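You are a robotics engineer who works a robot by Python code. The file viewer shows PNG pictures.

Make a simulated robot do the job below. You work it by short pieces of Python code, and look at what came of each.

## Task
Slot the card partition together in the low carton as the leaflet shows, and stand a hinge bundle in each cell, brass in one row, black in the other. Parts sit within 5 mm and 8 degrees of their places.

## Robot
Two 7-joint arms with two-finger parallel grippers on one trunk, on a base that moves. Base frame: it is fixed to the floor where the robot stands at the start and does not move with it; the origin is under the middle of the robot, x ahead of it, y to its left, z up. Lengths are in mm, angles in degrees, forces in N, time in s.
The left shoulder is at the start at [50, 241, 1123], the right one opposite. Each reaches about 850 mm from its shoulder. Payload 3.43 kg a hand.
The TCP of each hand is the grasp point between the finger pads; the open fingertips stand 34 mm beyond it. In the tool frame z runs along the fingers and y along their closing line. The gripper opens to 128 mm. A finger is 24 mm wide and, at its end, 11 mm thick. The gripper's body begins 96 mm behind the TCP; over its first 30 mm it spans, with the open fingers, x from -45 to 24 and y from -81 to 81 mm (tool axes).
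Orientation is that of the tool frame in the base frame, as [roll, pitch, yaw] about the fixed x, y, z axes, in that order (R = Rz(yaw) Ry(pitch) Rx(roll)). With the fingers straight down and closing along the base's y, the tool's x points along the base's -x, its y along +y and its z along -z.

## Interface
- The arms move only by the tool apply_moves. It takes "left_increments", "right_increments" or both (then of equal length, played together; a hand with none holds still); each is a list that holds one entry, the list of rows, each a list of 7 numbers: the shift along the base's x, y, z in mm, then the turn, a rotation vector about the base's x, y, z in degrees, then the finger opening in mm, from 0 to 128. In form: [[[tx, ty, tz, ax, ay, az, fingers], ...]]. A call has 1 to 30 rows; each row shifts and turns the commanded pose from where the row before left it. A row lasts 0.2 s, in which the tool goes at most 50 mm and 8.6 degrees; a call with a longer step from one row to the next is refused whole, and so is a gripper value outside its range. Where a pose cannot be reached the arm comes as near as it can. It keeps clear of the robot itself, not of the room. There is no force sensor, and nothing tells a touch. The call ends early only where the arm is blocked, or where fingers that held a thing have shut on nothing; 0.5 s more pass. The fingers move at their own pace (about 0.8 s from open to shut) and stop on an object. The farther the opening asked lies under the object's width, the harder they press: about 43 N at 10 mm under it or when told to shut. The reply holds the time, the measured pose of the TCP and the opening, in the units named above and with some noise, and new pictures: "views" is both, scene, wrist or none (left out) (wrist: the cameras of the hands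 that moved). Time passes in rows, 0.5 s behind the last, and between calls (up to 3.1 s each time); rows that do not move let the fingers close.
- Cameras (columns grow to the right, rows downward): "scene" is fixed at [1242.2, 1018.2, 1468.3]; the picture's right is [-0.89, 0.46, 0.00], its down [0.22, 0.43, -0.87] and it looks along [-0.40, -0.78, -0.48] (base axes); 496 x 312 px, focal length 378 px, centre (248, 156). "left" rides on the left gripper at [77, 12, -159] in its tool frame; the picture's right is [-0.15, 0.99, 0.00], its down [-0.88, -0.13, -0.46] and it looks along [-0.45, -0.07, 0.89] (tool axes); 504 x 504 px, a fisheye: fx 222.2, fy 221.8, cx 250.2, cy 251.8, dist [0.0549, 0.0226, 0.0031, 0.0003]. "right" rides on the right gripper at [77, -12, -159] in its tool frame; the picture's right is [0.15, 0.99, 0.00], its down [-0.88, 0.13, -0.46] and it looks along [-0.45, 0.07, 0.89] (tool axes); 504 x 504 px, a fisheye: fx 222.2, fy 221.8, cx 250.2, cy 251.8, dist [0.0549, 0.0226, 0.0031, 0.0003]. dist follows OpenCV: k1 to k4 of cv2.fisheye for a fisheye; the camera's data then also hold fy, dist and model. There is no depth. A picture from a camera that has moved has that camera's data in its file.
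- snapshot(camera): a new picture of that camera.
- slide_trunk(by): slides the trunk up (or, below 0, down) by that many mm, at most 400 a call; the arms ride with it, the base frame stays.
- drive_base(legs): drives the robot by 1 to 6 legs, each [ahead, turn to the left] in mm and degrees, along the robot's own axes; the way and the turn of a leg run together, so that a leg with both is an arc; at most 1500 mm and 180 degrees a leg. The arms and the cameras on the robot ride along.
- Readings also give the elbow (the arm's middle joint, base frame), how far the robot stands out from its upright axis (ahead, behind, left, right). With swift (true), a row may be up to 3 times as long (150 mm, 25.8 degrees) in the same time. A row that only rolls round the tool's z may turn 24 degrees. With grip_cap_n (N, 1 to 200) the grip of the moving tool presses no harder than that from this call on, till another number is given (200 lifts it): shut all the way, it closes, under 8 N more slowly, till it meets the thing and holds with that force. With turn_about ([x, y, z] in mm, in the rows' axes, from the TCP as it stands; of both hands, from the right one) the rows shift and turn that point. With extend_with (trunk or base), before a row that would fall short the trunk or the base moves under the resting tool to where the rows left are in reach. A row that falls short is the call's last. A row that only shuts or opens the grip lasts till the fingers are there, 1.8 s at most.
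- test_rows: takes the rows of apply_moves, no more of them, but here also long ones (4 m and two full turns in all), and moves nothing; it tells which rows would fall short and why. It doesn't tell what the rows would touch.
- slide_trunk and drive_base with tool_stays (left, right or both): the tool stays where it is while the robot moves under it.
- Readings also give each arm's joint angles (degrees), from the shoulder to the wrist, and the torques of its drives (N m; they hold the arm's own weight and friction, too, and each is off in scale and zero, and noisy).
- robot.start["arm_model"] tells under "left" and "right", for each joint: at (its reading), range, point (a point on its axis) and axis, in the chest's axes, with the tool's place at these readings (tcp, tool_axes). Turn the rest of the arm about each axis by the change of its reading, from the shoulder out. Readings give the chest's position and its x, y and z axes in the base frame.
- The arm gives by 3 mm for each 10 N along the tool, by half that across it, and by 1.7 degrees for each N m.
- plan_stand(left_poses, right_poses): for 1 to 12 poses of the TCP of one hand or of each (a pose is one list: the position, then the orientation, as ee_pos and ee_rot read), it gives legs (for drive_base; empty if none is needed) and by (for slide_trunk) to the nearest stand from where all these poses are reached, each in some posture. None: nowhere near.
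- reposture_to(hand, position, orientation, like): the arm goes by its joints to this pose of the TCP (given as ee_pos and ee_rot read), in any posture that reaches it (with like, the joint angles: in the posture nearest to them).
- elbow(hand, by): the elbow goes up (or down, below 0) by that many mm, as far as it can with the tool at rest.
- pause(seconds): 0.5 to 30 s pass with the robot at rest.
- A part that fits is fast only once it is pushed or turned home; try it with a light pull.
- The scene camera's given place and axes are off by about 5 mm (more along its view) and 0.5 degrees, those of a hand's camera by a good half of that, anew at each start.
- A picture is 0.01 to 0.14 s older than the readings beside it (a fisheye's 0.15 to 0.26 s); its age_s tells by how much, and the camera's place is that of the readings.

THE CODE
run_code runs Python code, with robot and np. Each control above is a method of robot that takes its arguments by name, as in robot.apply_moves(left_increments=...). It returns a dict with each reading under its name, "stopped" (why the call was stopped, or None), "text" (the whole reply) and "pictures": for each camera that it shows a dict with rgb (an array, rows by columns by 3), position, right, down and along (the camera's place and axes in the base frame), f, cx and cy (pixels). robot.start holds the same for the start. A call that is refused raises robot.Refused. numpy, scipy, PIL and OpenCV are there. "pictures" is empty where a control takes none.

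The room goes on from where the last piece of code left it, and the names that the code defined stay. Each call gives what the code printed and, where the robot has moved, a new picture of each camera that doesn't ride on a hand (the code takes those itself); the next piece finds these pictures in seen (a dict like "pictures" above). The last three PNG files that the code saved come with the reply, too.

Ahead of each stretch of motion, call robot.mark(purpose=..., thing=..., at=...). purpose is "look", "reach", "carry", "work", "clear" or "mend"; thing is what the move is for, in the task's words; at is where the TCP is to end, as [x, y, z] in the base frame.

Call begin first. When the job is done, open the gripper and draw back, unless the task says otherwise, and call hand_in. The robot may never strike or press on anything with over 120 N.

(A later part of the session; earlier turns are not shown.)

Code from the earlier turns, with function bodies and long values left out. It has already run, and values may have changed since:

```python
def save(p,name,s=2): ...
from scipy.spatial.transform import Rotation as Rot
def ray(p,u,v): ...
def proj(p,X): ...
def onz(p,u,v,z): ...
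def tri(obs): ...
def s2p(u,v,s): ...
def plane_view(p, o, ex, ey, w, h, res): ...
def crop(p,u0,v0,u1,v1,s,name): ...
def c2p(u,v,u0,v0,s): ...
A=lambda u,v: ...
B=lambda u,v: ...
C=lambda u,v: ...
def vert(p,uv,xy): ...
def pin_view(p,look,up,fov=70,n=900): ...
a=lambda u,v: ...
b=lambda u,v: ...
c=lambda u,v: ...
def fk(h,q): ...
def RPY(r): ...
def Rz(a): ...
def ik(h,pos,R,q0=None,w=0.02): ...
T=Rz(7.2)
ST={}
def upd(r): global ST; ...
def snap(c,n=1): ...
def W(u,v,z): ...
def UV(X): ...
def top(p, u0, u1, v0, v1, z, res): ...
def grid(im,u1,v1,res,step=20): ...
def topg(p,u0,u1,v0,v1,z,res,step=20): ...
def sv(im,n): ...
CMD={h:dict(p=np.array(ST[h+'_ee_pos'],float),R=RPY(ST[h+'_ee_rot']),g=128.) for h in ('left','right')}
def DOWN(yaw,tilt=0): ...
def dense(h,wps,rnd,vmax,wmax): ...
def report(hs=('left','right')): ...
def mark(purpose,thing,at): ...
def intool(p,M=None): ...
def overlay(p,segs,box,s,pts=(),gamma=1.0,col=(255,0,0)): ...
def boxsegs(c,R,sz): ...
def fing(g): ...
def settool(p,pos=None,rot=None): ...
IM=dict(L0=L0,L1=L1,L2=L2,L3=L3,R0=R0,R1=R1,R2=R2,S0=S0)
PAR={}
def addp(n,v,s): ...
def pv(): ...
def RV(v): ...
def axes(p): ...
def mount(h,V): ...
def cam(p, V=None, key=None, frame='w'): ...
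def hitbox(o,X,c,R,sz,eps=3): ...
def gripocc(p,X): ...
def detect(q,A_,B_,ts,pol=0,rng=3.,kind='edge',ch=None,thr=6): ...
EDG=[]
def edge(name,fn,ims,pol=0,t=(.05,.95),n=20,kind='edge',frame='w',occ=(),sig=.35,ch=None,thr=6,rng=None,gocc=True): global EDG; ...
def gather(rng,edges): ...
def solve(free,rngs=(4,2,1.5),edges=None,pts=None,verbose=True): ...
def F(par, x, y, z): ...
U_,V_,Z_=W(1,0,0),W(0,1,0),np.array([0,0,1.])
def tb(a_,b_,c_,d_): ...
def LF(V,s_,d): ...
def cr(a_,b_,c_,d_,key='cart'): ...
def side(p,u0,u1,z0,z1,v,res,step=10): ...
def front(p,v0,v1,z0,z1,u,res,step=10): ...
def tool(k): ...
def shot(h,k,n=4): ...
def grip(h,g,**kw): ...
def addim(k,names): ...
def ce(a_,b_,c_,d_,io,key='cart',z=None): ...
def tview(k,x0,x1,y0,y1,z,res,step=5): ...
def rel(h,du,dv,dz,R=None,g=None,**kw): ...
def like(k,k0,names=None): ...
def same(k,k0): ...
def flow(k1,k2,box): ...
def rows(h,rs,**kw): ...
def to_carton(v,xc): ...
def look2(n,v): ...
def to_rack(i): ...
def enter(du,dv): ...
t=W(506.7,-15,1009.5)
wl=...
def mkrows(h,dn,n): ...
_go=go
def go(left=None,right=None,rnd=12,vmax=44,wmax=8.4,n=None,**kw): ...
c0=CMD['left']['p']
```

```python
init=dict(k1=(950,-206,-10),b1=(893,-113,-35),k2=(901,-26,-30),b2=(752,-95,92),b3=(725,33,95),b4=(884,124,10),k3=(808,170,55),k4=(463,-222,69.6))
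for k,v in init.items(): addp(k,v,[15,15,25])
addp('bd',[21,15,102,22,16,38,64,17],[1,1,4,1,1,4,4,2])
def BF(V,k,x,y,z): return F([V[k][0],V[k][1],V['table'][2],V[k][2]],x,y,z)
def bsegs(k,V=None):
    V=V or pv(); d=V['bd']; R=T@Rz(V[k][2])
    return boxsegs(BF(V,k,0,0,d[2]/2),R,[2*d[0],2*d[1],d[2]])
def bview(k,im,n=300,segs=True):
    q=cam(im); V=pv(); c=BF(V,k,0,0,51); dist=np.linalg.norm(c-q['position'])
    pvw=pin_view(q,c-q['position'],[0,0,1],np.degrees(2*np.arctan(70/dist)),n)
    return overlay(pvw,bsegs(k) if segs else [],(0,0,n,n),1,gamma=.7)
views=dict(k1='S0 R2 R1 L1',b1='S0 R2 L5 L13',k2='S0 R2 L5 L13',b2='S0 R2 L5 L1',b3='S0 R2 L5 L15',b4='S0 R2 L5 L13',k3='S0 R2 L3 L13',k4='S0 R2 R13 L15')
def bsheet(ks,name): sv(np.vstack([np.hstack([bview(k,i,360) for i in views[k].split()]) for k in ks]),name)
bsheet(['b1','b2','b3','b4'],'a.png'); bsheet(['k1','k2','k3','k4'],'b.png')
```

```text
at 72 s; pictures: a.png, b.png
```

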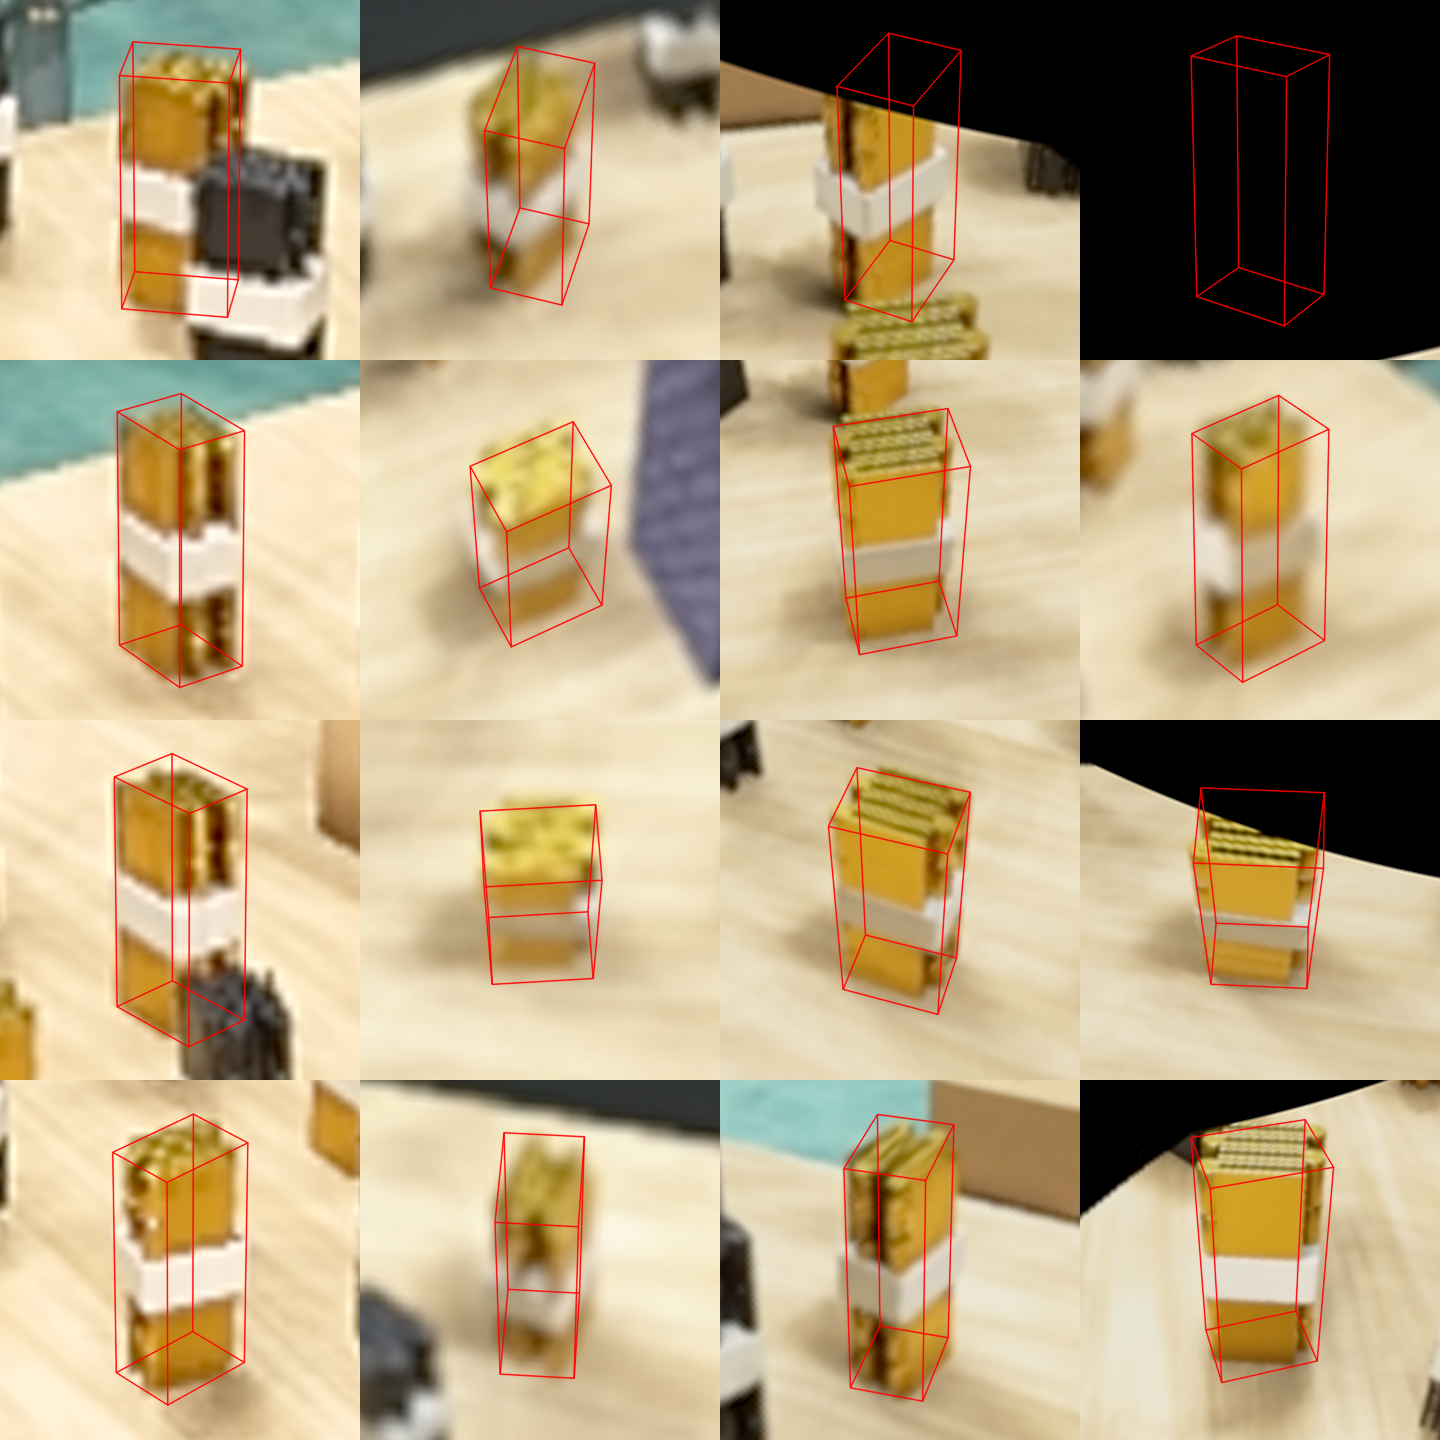

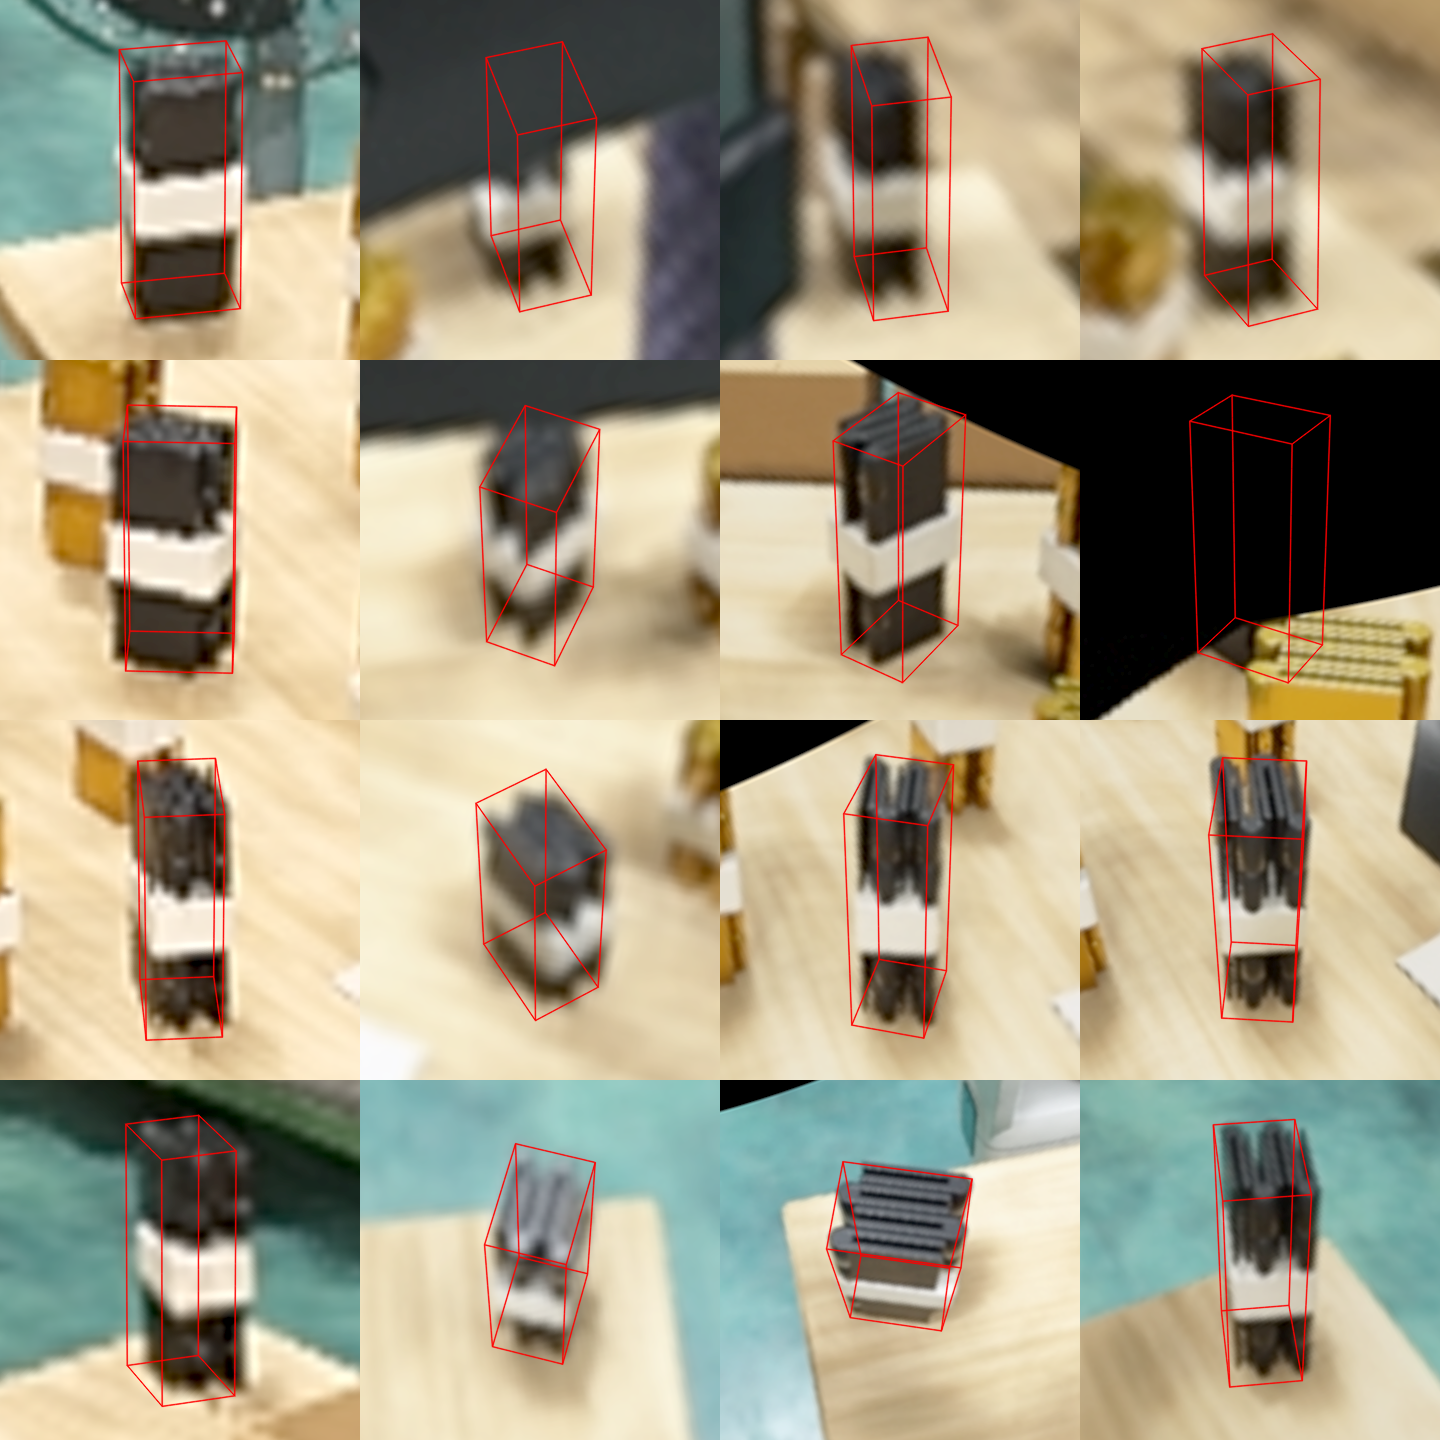

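```python
addp('bd',[17.1,15,100,3.8,16,37.5,62.5,849],[1,1,3,.3,1,4,4,2])
init=dict(k1=(952,-199,-12),b1=(891,-106,-48),k2=(904,-24,-42),b2=(753,-92,92),b3=(727,34,92),b4=(885,122,4),k3=(806,170,52),k4=(461.5,-222,69.6))
for k,v in init.items(): addp(k,v,[15,15,25])
def BF(V,k,x,y,z): return F([V[k][0],V[k][1],V['bd'][7]+(V[k][3] if len(V[k])>3 else 0),V[k][2]],x,y,z)
def bedges(k,ims,occ=(),parts='sbtf'):
    global EDG
    EDG=[e for e in EDG if not e['name'].startswith(k+'_')]
    V=pv(); R=T@Rz(V[k][2]); ch=[0,0,1] if k[0]=='b' else None
    for im in ims.split():
        o=R.T@(cam(im)['position']-BF(V,k,0,0,0)); s_=np.sign(o[1]); d=V['bd']; kw=dict(ch=ch,thr=6,sig=.4,occ=occ)
        ln=lambda x0,x1,y,z:(lambda V,p:(BF(V,k,x0,y(V['bd']),z(V['bd'])),BF(V,k,x1,y(V['bd']),z(V['bd']))))
        if abs(o[1])>15+0.25*abs(o[0]):
            if 'b' in parts:
                edge(k+'_bt'+im,ln(-12,12,lambda d,s_=s_:s_*d[1],lambda d:d[6]),im,-Z_,n=8,**kw)
                edge(k+'_bb'+im,ln(-12,12,lambda d,s_=s_:s_*d[4],lambda d:d[5]),im,Z_,n=8,**kw)
            if 'f' in parts: edge(k+'_ft'+im,ln(-12,12,lambda d,s_=s_:s_*d[1],lambda d:0),im,-Z_,n=8,**kw)
            if 't' in parts: edge(k+'_tp'+im,ln(-12,12,lambda d,s_=s_:-s_*d[1],lambda d:d[2]),im,Z_,n=8,**kw)
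        if 's' not in parts: continue
        for sd_ in (-1,1):
            def cand(d,o=o,sd_=sd_):
                out=[np.array([-15,d[1]]),np.array([15,-d[1]])]
                for c_ in ((d[0],d[1]-d[3]),(d[0],-3.6),(-d[0],d[3]-d[1]),(-d[0],3.6)):
                    w_=np.array(c_)-o[:2]; w_/=np.linalg.norm(w_); out.append(np.array(c_)+sd_*d[3]*np.array([-w_[1],w_[0]]))
                return out
            w0=-o[:2]; j=int(np.argmax([sd_*np.arctan2(w0[0]*(c_-o[:2])[1]-w0[1]*(c_-o[:2])[0],w0@(c_-o[:2])) for c_ in cand(d)]))
            nrm=R@np.array([-w0[1]*sd_,w0[0]*sd_,0])/np.linalg.norm(w0)
            for z0,z1 in ((4,26),(76,96)):
                edge(k+'_s%d%d'%(sd_,z0)+im,lambda V,p,cand=cand,j=j,z0=z0,z1=z1:(BF(V,k,*cand(V['bd'])[j],z0),BF(V,k,*cand(V['bd'])[j],z1)),im,nrm,n=5,**kw)
vw=dict(k1='S0 R2 R1',b1='R2 L5 S0',k2='S0 R2 L5',b2='S0 R2 L5 L2 L8',b3='S0 R2 L5 L15 L2 L8',b4='S0 R2 L5 L13 L2',k3='S0 R2 L3 L13 L19',k4='S0 R2 R13 L15 L5')
for k in vw: bedges(k,vw[k])
solve(list(vw)+['bd'],(3,2,1.5),edges=[k+'_' for k in vw],pts=[],verbose=False)
def bsegs(k,V=None):
    V=V or pv(); d=V['bd']; R=T@Rz(V[k][2])
    return boxsegs(BF(V,k,0,0,d[2]/2),R,[2*(d[0]+d[3]),2*d[1],d[2]])
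views['b1']='S0 R2 L5 L1'; views['k2']='S0 R2 L5 L8'
bsheet(['b1','b2','b3','b4'],'a.png'); bsheet(['k1','k2','k3','k4'],'b.png')
```

```text
k1 [ 952.9  -197.39    1.99] +- [0.43 0.72 3.2 ]
b1 [ 894.5  -105.69  -56.27] +- [0.22 0.21 1.62]
k2 [904.86 -23.41 -51.5 ] +- [0.21 0.15 1.37]
b2 [755.55 -92.53  90.12] +- [0.11 0.1  0.76]
b3 [728.78  34.08  88.75] +- [0.11 0.1  0.65]
b4 [883.05 122.17  -4.65] +- [0.14 0.11 0.79]
k3 [807.35 167.56  64.24] +- [0.26 0.38 0.56]
k4 [ 461.65 -221.65   69.01] +- [0.1  0.11 0.45]
bd [ 17.81  14.88  97.86   3.51  15.43  38.34  61.43 849.19] +- [0.2  0.07 0.26 0.22 0.21 0.35 0.2  0.19]
at 72 s; pictures: a.png, b.png
```

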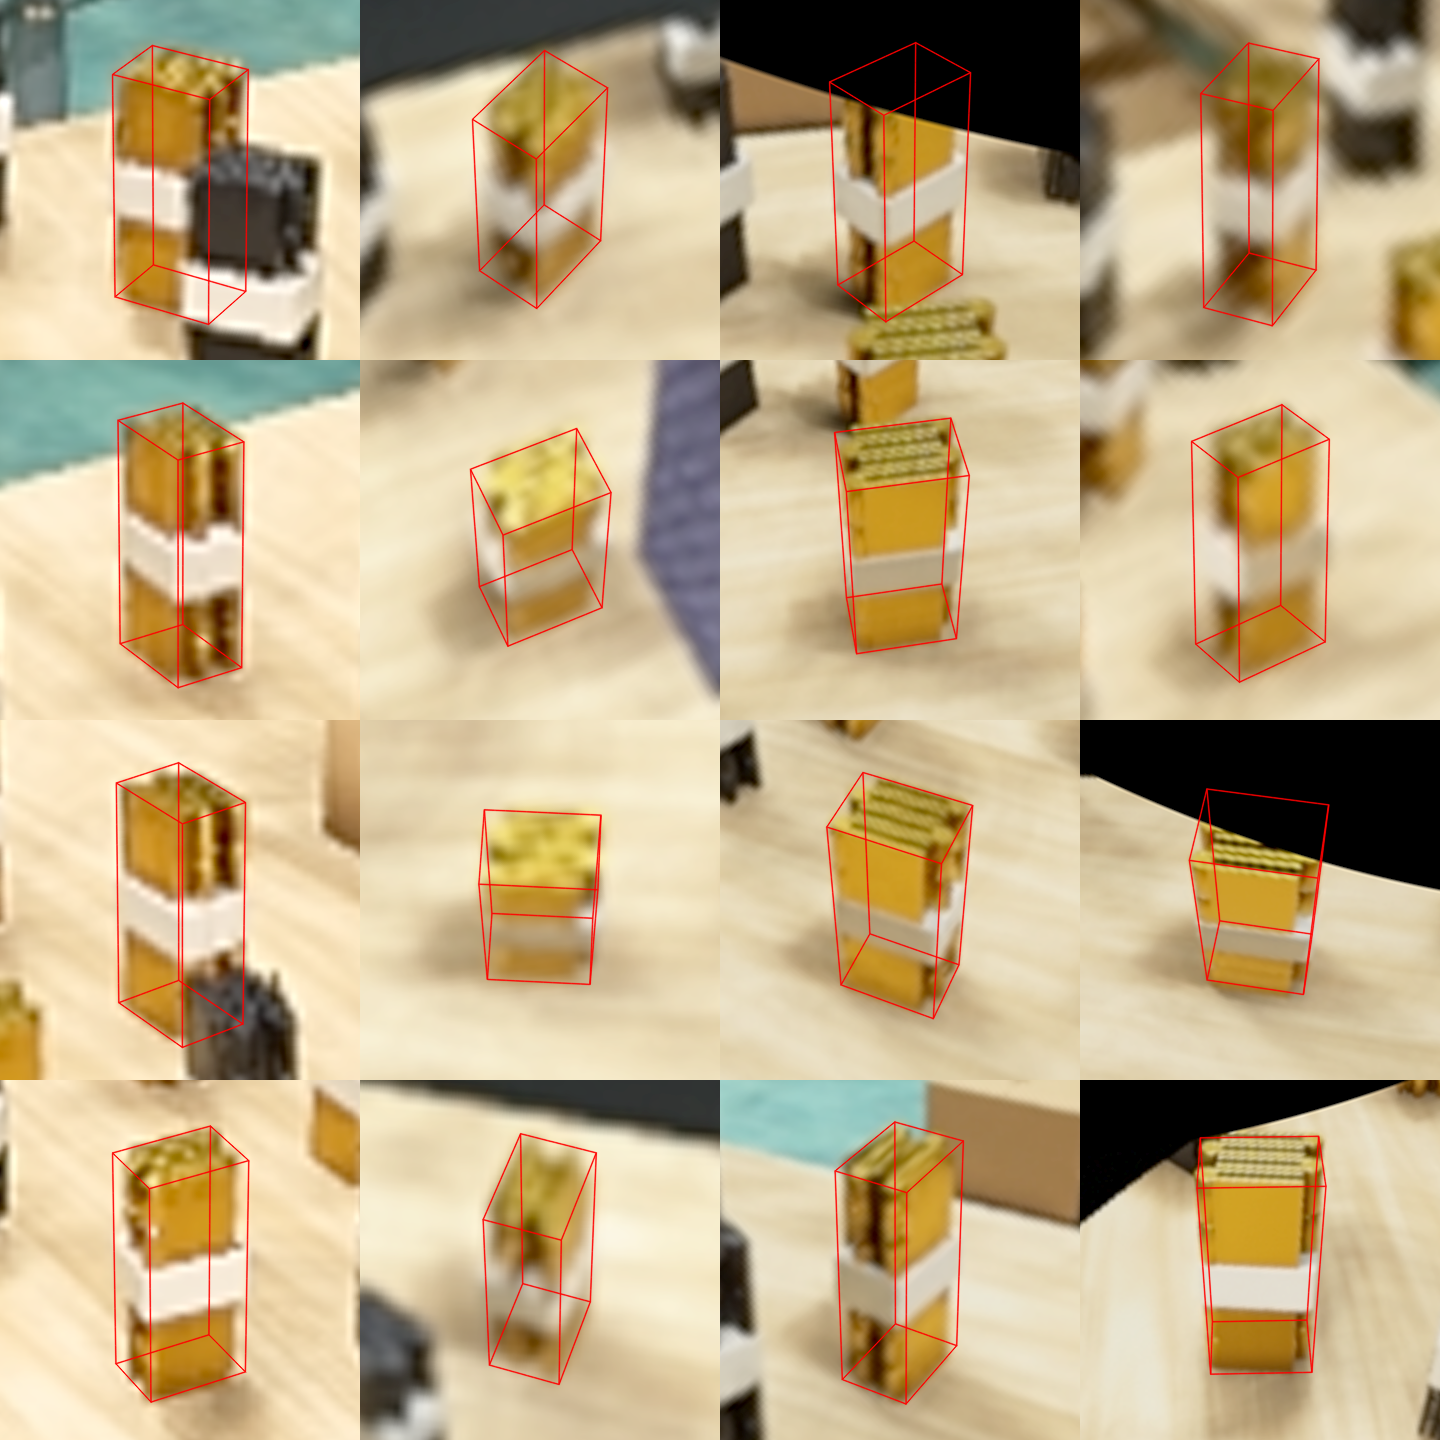

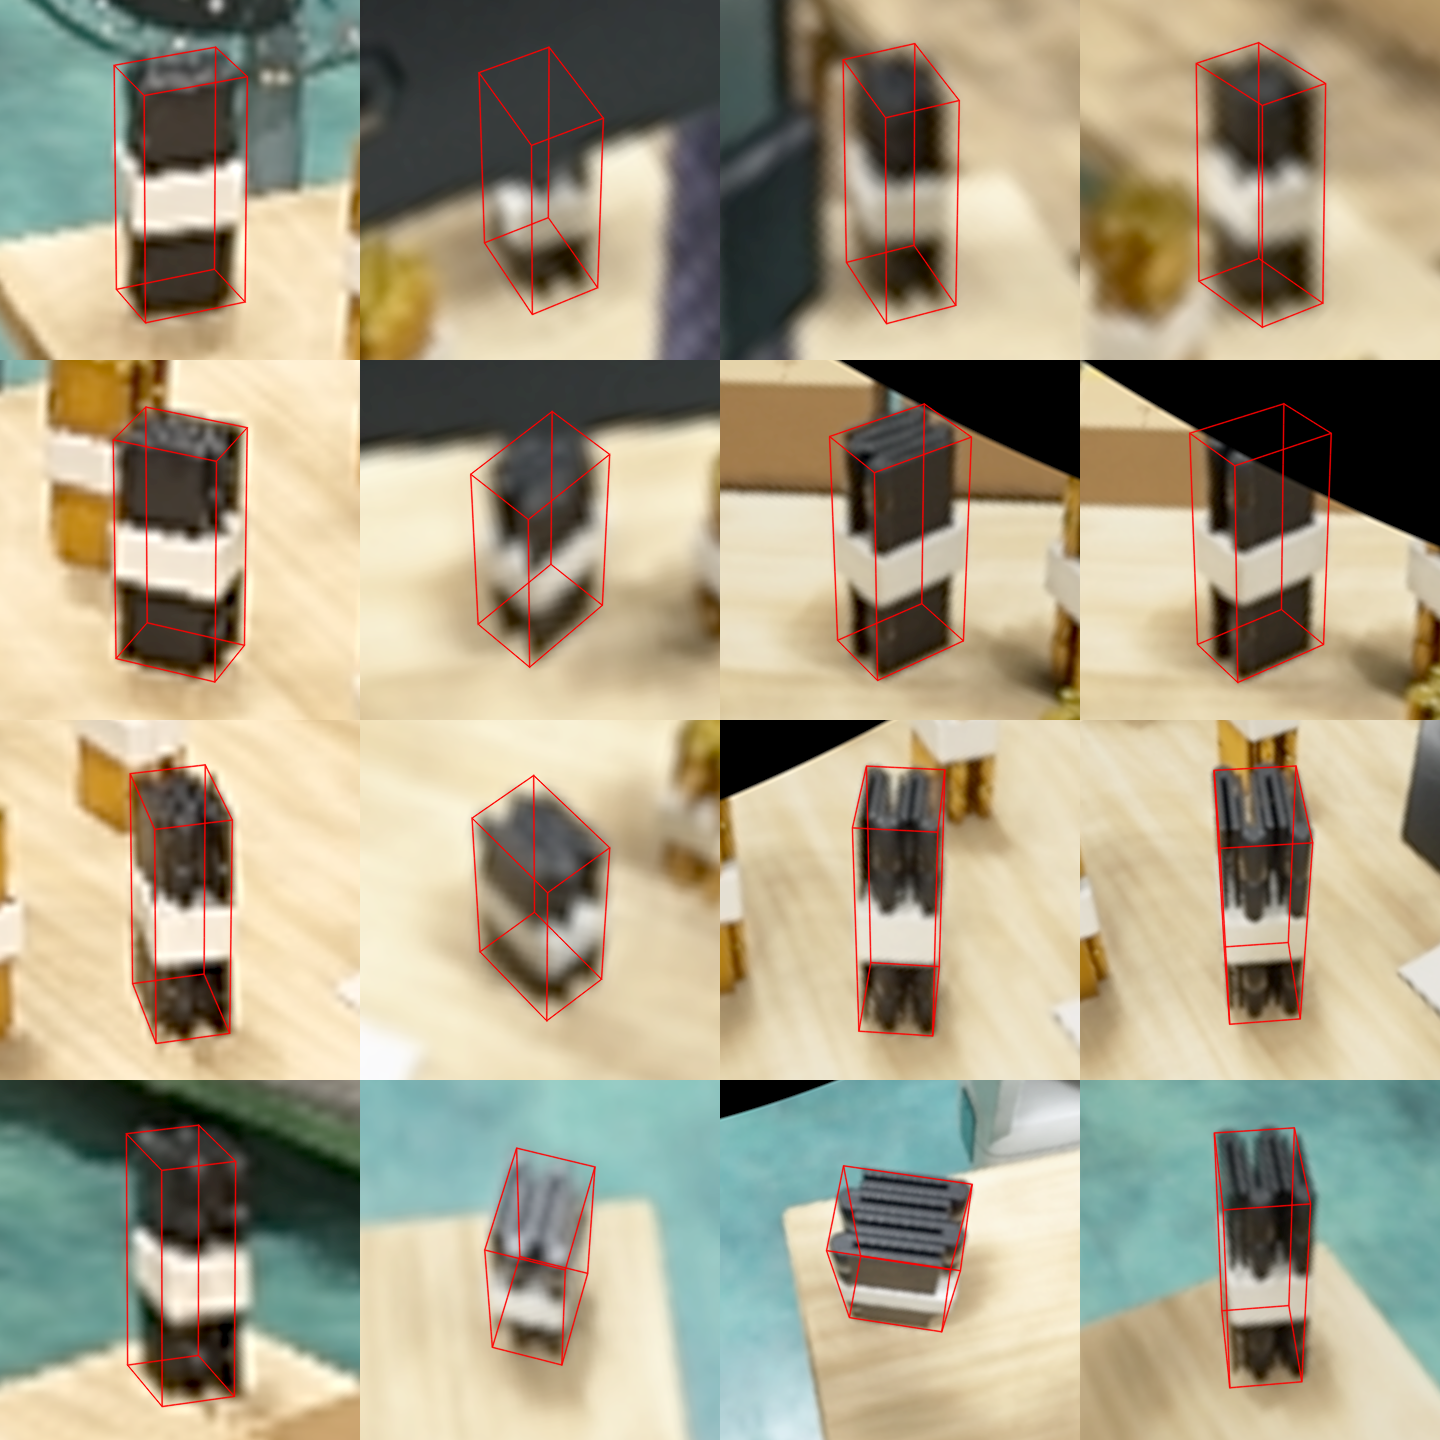

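```python
PAR['bd'][0][2]=99.5; PAR['bd'][1][2]=99.5
OFF={'left':W(0,1.2,-0.8),'right':W(-0.5,0,0.2)}
mark('clear','cross strip',W(508,-14,1010))
grip('left',22)
b=PAR['b3'][0]; t=W(b[0],b[1],961)-OFF['left']; c0=CMD['left']['p']; Rg=DOWN(b[2]-90)
wl=[(c0+[0,0,50],None,22),(c0+W(10,2,85),None,28),(t+W(-25,-4,78),Rg,64),(t+W(0,0,55),Rg,64),(t,Rg,64)]
rp=go(left=wl,rnd=10,test=True)
for a_ in rp['left'][1]: print(UV(a_[0]).round(1),round(a_[2]))
mark('reach','brass hinge bundle',t+OFF['left'])
go(left=wl,rnd=10,hold=1)
shot('left','L28'); shot('right','R28')
sv(tview('L28',-40,50,-50,50,12,0.1),'b.png')
sv(topg(cam('R28'),475,590,-70,120,922,0.15,10),'a.png')
```

```text
t 73.2
left cmd [507.9 -15.5 930.5] err [-1.83  0.96 -1.4 ] [ 0.  -0.  -0.1] grip 21.7 q [116.1, -14.9, -116.6, 108.6, -72.1, 52.2, 110.3] elbow [ 575.  216. 1346.] tq [10.5, 2.96, 7.22, -0.9, 0.09, 0.05, -0.08]
11 rows: every row is in reach
[507.9 -15.5 950.5] 22
[510.9 -14.9 990.3] 24
[ 534.6   -9.7 1017.6] 31
[ 573.3   -0.9 1022.7] 39
[ 612.     8.  1027.8] 46
[ 650.7   16.8 1032.9] 54
[ 689.4   25.6 1037.7] 61
[ 722.9   31.9 1020.8] 64
[728.8  32.9 987.4] 64
[728.8  32.9 968.5] 64
[728.8  32.9 961.8] 64
t 75.9 rows 12 chest [245.8, 103.6, 1222.7]
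left cmd [728.78  32.88 961.8 ] err [-0.69 -1.39  0.3 ] [ 0.1  -0.1   0.05] grip 63.5 q [104.9, -1.4, -115.9, 74.8, -67.6, 69.9, 67.1] elbow [ 607.  288. 1294.] tq [15.9, 1.66, 7.69, -1.16, -0.11, -0.1, -0.07]
at 76 s; pictures: scene, b.png, a.png
```

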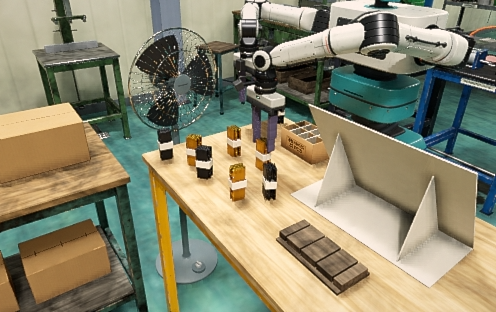

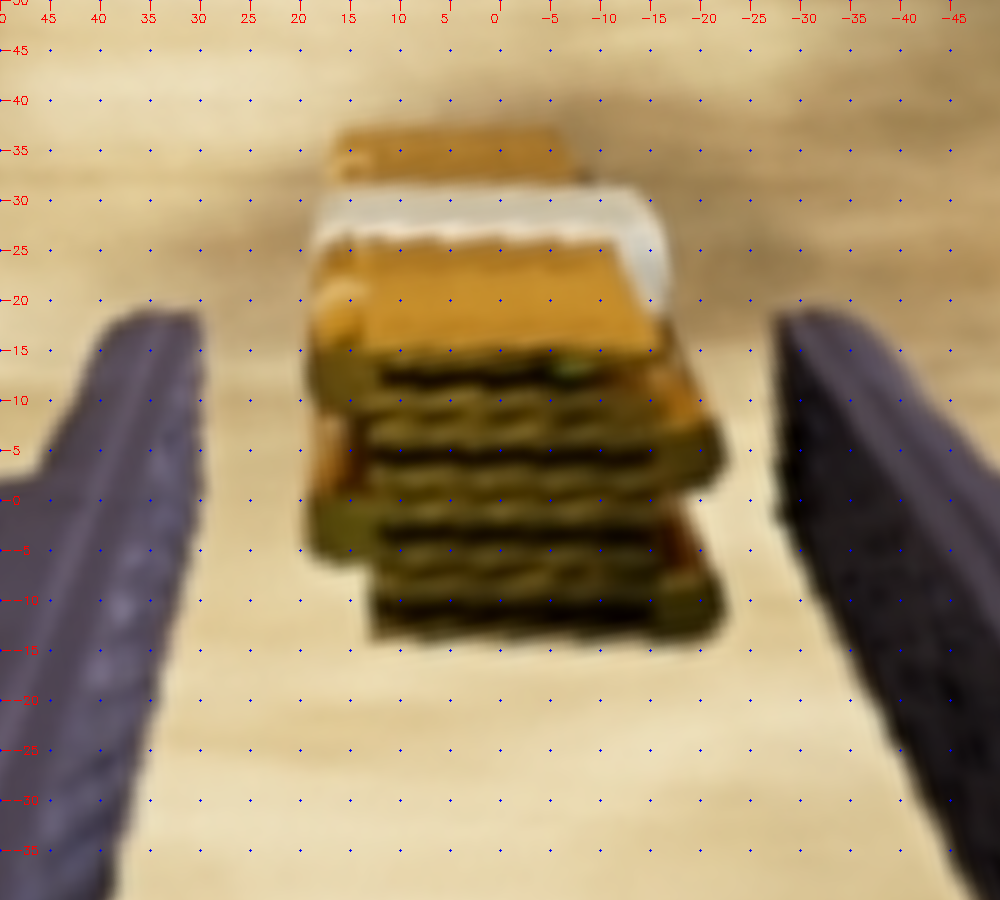

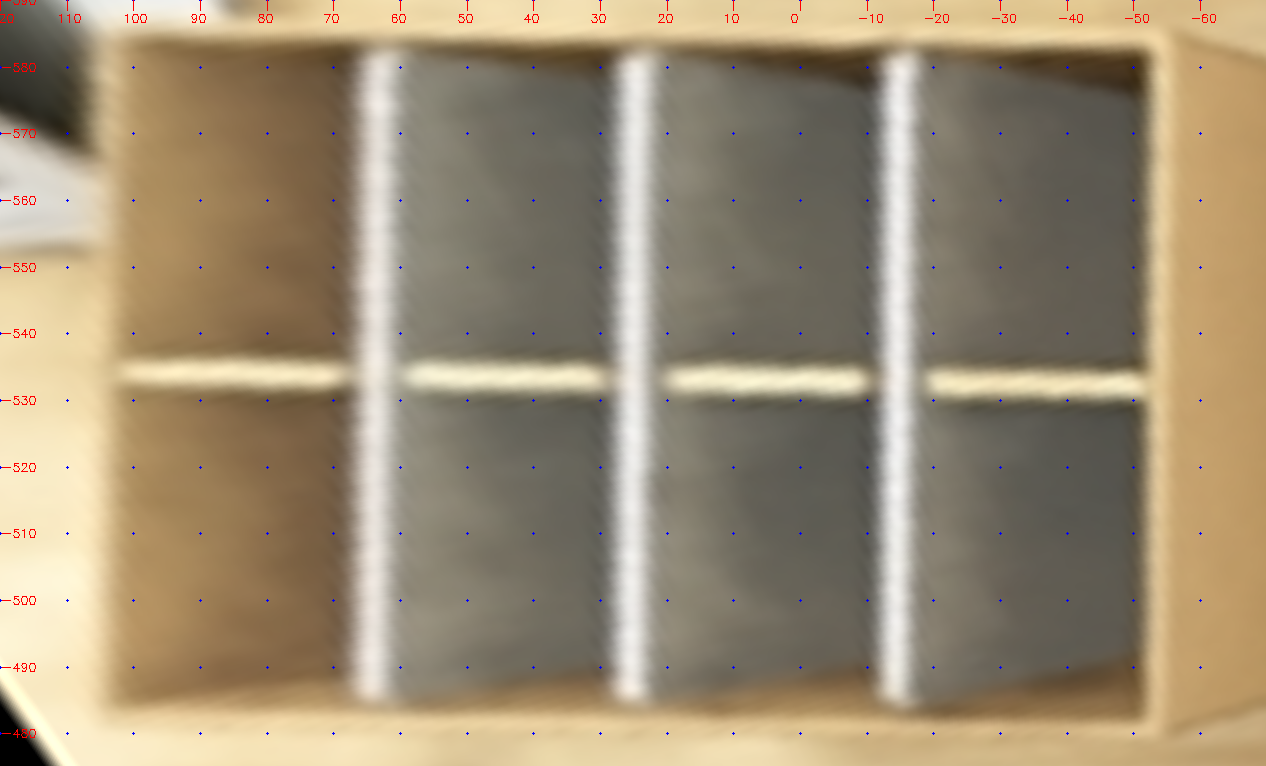

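```python
rows('left',[(0.3,1.4,0,52),(0,0,0,28)])
assert 37<ST['left_gripper_width']<44
c0=CMD['left']['p']; t=W(559,4.3,1042)-OFF['left']; Rp=DOWN(-90.7)
wl=[(c0+[0,0,45],None,28),(c0+W(-40,-6,95),DOWN(-25)),(t+W(12,0,12),DOWN(-88)),(t,Rp)]
rp=go(left=wl,rnd=10,test=True)
mark('carry','brass hinge bundle',W(559,4.3,965))
go(left=wl,rnd=10,hold=2)
shot('left','L29'); shot('right','R29'); q=shot('scene','S29',2)
sv(topg(cam('L29'),475,600,-70,120,922,0.14,10),'a.png')
sv(side(cam('R29'),500,610,880,1040,4.3-15,0.15),'b.png')
sv(tview('L29',-40,50,-50,50,12,0.1),'c.png')
```

```text
t 76.7 [245.7, 103.7, 1222.7] [241.5, 104.0, 7.7]
left cmd [729.08  34.28 961.8 ] err [-0.66  0.6  -0.3 ] [ 0.1  -0.2   0.05] grip 43.7 q [105.0, -1.1, -116.0, 75.3, -67.7, 69.8, 67.2] elbow [ 605.  290. 1294.] tq [15.56, 0.87, 8.21, -1.3, 0.12, -0.07, -0.11]
14 rows: every row is in reach
t 80.3 rows 16 chest [246.0, 103.6, 1222.6]
left cmd [ 559.     3.1 1042.8] err [-1.23  1.43  0.6 ] [ 0.1 -0.2 -0.2] grip 43.7 q [112.2, 0.1, -97.8, 105.0, -70.3, 77.5, 10.0] elbow [ 594.  295. 1338.] tq [12.99, 2.9, 11.23, -1.44, -0.02, 0.0, -0.13]
at 80 s; pictures: scene, a.png, b.png, c.png
```

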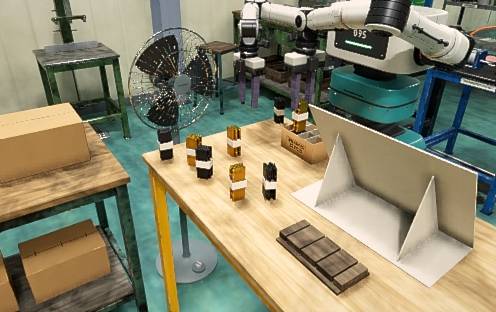

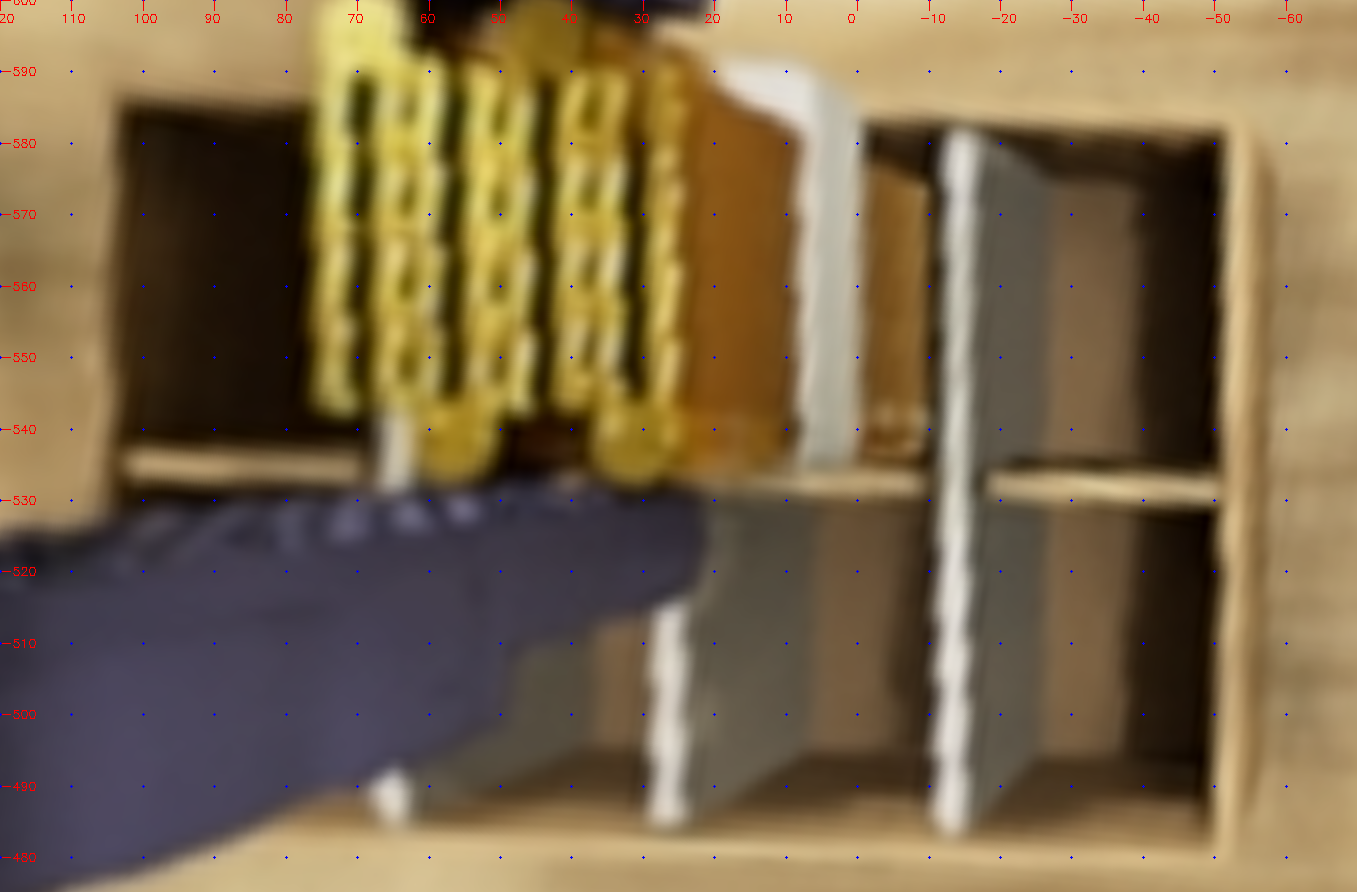

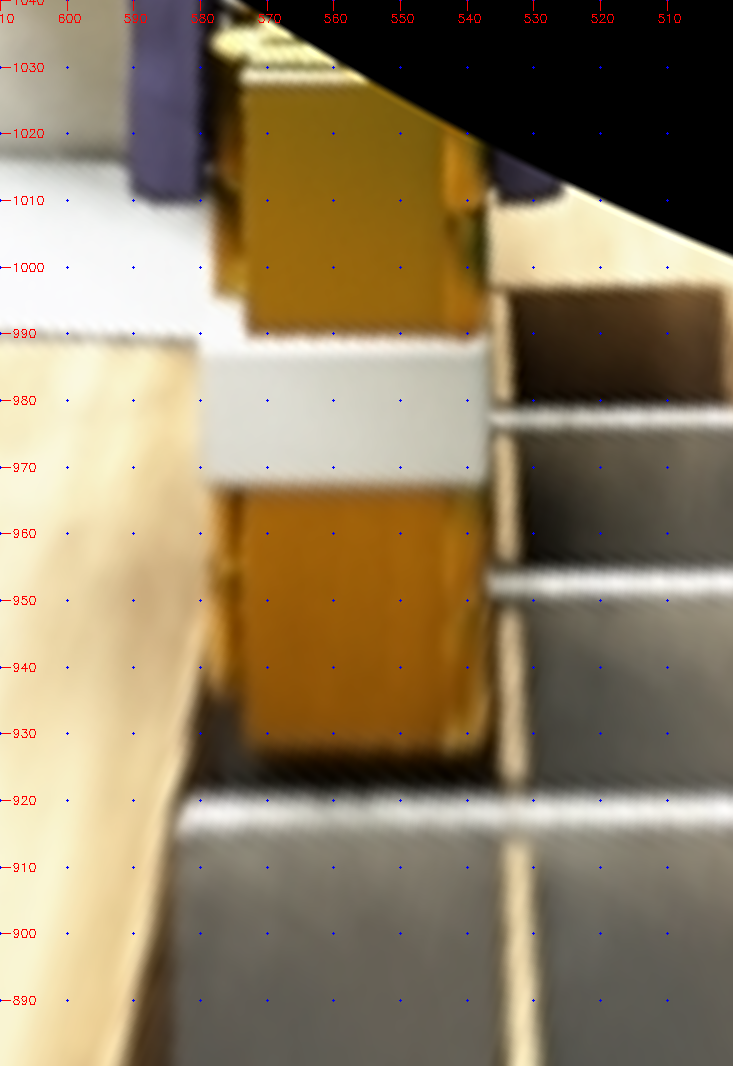

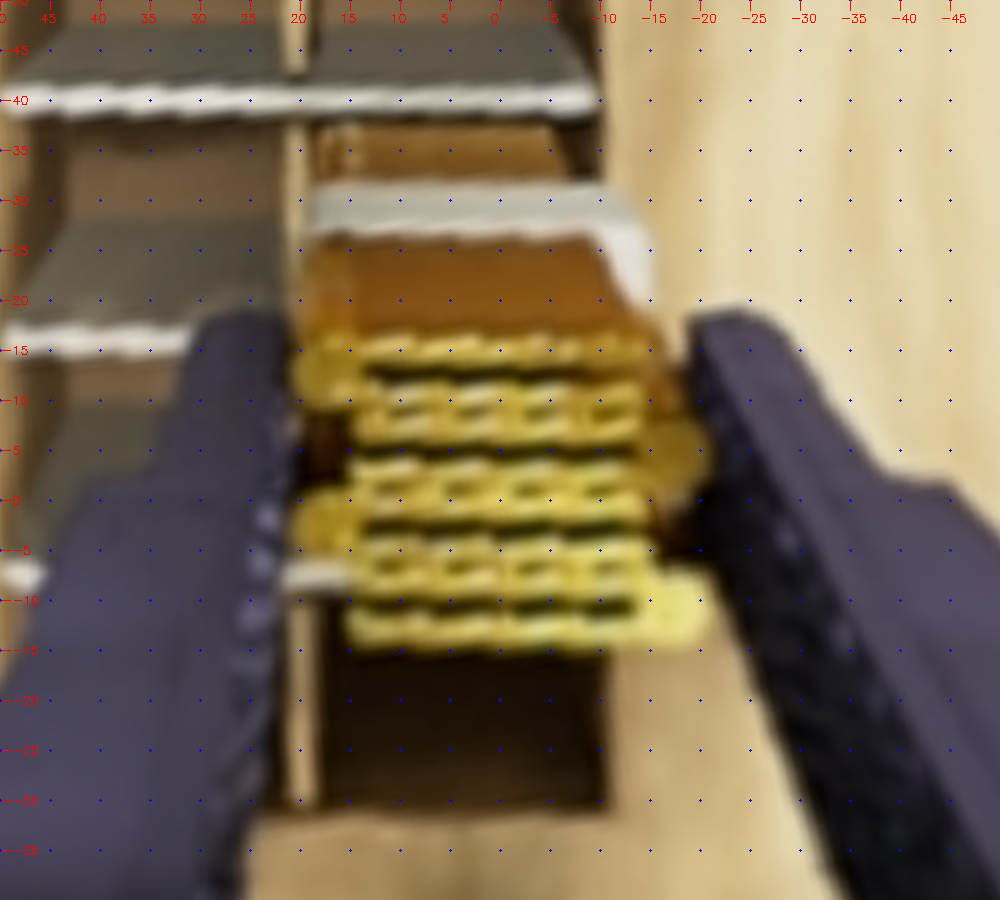

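```python
def sink(h,du,dv,dz,R=None,n=5,hold=1):
    c0=CMD[h]['p']; go(**{h:[(c0+W(du,dv,-2),R),(c0+W(du,dv,dz),R)]},rnd=0.5,n=n,hold=hold)
def start_in(h,du,dv):
    g=CMD[h]['g']; rows(h,[(du*.8,dv*.8,-1,g),(du*.2,dv*.2,-3,g),(0,0,-5,g),(0,0,-6,g),(0,0,-5,g)])
def zerr(h): return ST[h+'_ee_pos'][2]-CMD[h]['p'][2]
start_in('left',1.0,1.7)
if zerr('left')<2.5:
    g=28; rows('left',[(0,0,-8,g),(0,0,-11,g),(0,0,-12,g),(0,0,-12,g),(0,0,-8,g),(0,0,-5,g),(0,0,-3,g),(0,0,0,g)])
shot('left','L30'); shot('right','R30')
sv(topg(cam('L30'),475,600,-70,120,922,0.14,10),'a.png')
sv(side(cam('R30'),500,610,880,1040,4.3-15,0.15),'b.png')
```

```text
t 81.7 [246.1, 103.6, 1222.6] [241.5, 104.0, 7.7]
left cmd [ 560.     4.8 1022.8] err [-0.25  0.28 -1.2 ] [ 0.1 -0.2 -0.2] grip 43.7 q [110.4, -0.1, -100.0, 105.7, -72.7, 75.6, 10.5] elbow [ 596.  297. 1327.] tq [13.57, 1.86, 11.33, -1.34, 0.1, 0.04, -0.09]
t 83.4 [245.7, 103.7, 1222.7] [241.5, 104.0, 7.7]
left cmd [560.    4.8 963.8] err [0.48 0.49 1.6 ] [ 0.1 -0.2 -0.2] grip 43.7 q [105.3, -1.7, -106.1, 106.0, -79.3, 70.5, 12.4] elbow [ 603.  285. 1300.] tq [11.53, 0.98, 9.4, -0.66, -0.12, -0.17, -0.09]
at 83 s; pictures: scene, a.png, b.png
```

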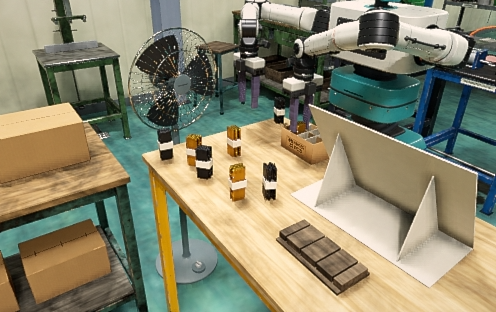

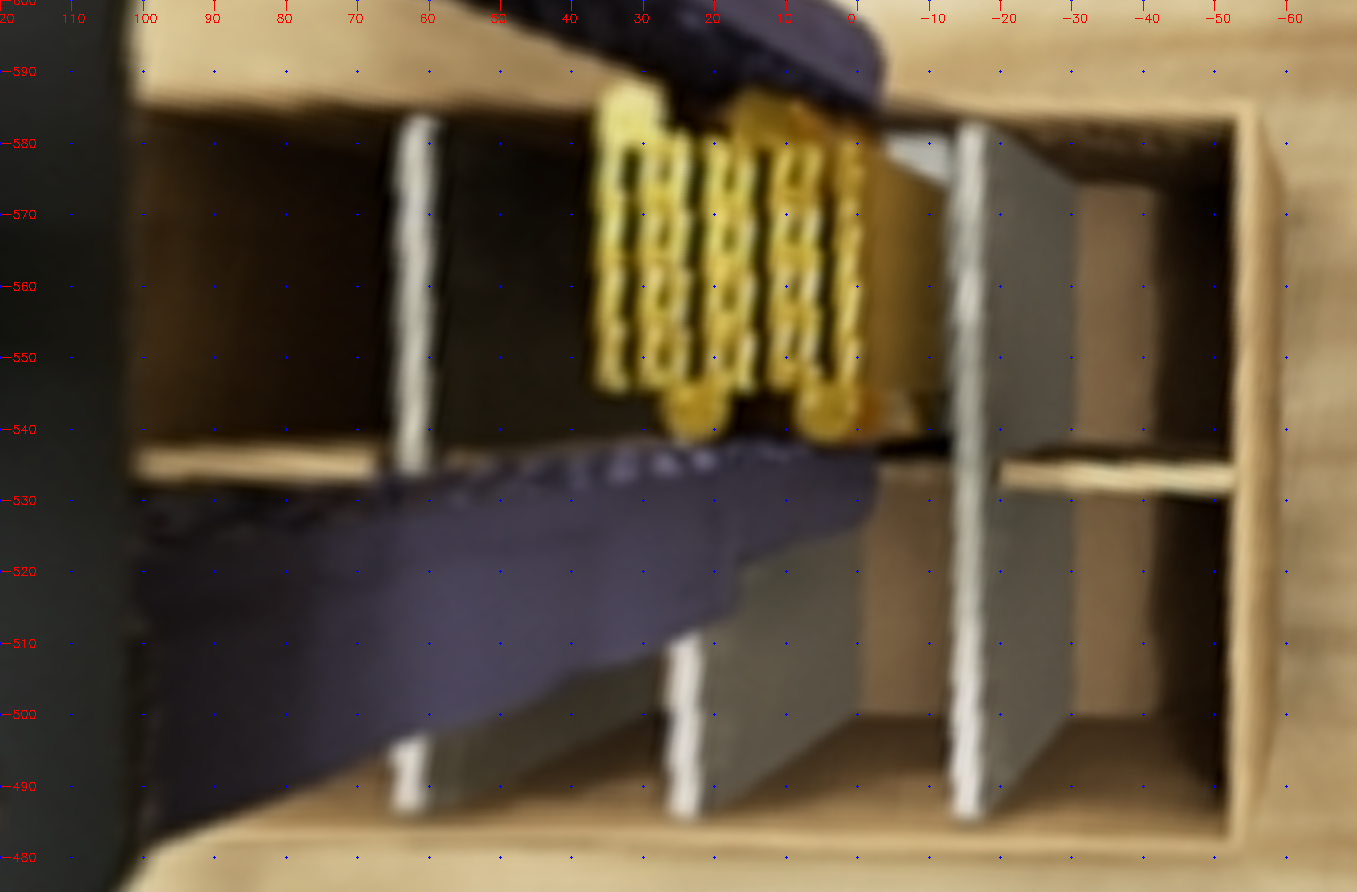

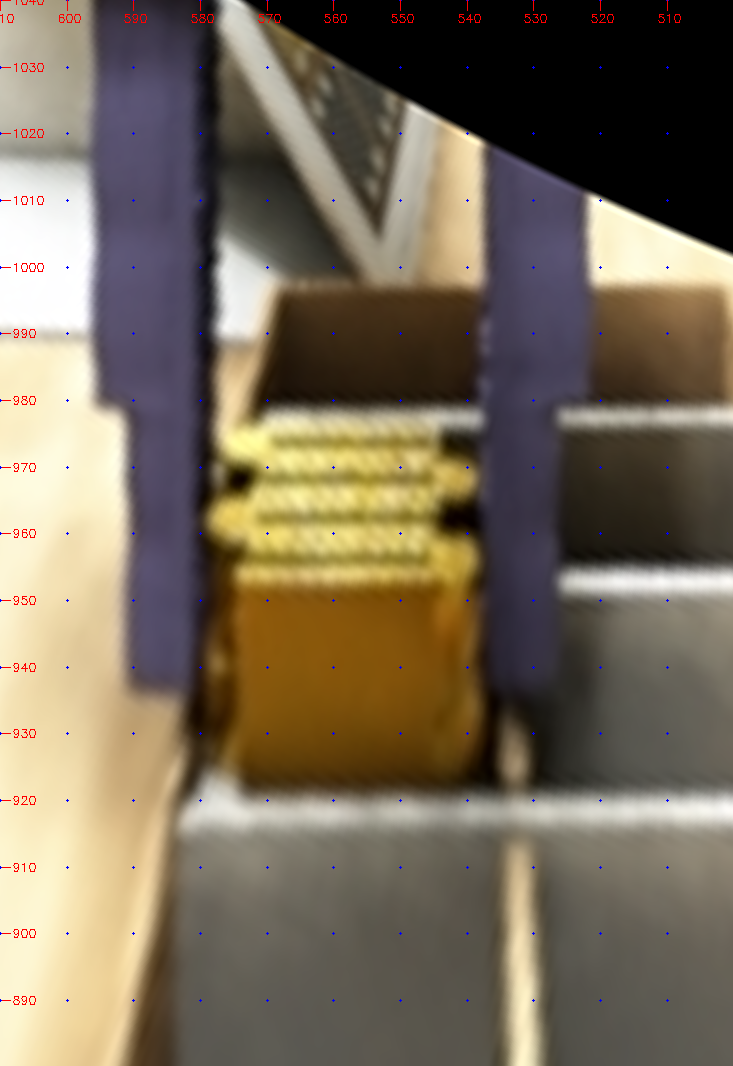

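```python
def gpose(k,mode,yaw_near,tilt=0,depth=22):
    b=PAR[k][0]; y=b[2]+(90 if mode=='long' else 0); y=y+180*np.round((yaw_near-y)/180)
    R=DOWN(y,tilt); return W(b[0],b[1],949-depth/2)-R[:,2]*(34-depth/2),R,y
t,Rg,y=gpose('b4','flat',0,8); print(UV(t),y)
mark('clear','brass hinge bundle',W(559,5,1030))
grip('left',56)
c0=CMD['left']['p']; tc=t-W(-0.3,-0.3,-0.3)
wl=[(c0+[0,0,55],None,56),(W(620,25,1040),DOWN(-72,1.5)),(tc+W(-35,-10,78),DOWN(y-3,8)),(tc+W(0,0,55),Rg),(tc,Rg,56)]
go(left=wl,rnd=10,test=True)
mark('reach','brass hinge bundle',t)
go(left=wl,rnd=10,hold=1)
shot('left','L31'); shot('right','R31')
def hview(k,z=949,res=0.1,step=5):
    # level view, centred under the finger contact, axes = hand's yaw
    p,R=tool(k); ex_=np.array([R[0,0],R[1,0],0]); ex_/=np.linalg.norm(ex_); ey_=np.cross(Z_,ex_)
    depth=z-(p+34*R[:,2])[2]; c=p+R[:,2]*(34-depth/2); c[2]=z
    print(k,'tool',UV(p),'depth',round(depth,1),'up=',UV(ex_),'left=',UV(ey_))
    return grid(plane_view(cam(k),c+50*ex_+50*ey_,-ey_,-ex_,100,90,res),50,50,res,step)
sv(hview('L31'),'b.png')
sv(topg(cam('R31'),475,590,-70,120,922,0.15,10),'a.png')
```

```text
[879.86 122.43 960.78] -4.64835995685653
t 84.2
left cmd [560.    4.8 963.8] err [0.4  1.41 0.3 ] [-0.  -0.2 -0.2] grip 55.9 q [105.1, -1.7, -106.3, 105.9, -79.5, 70.3, 12.4] elbow [ 605.  287. 1298.] tq [12.04, 0.89, 8.67, -0.07, 0.0, -0.02, -0.01]
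16 rows: every row is in reach
t 87.9 rows 17 chest [245.6, 101.8, 1221.6]
left cmd [880.16 122.73 961.08] err [-0.99  0.45 -0.18] [ 0.19 -0.12 -0.12] grip 55.9 q [97.3, 1.8, -114.9, 47.8, -72.8, 70.9, 38.2] elbow [ 612.  306. 1254.] tq [17.84, 0.77, 5.85, -1.01, -0.19, -0.22, -0.05]
L31 tool [879.39 123.28 960.78] depth 21.9 up= [ 1.   -0.08  0.  ] left= [0.08 1.   0.  ]
at 88 s; pictures: scene, b.png, a.png
```

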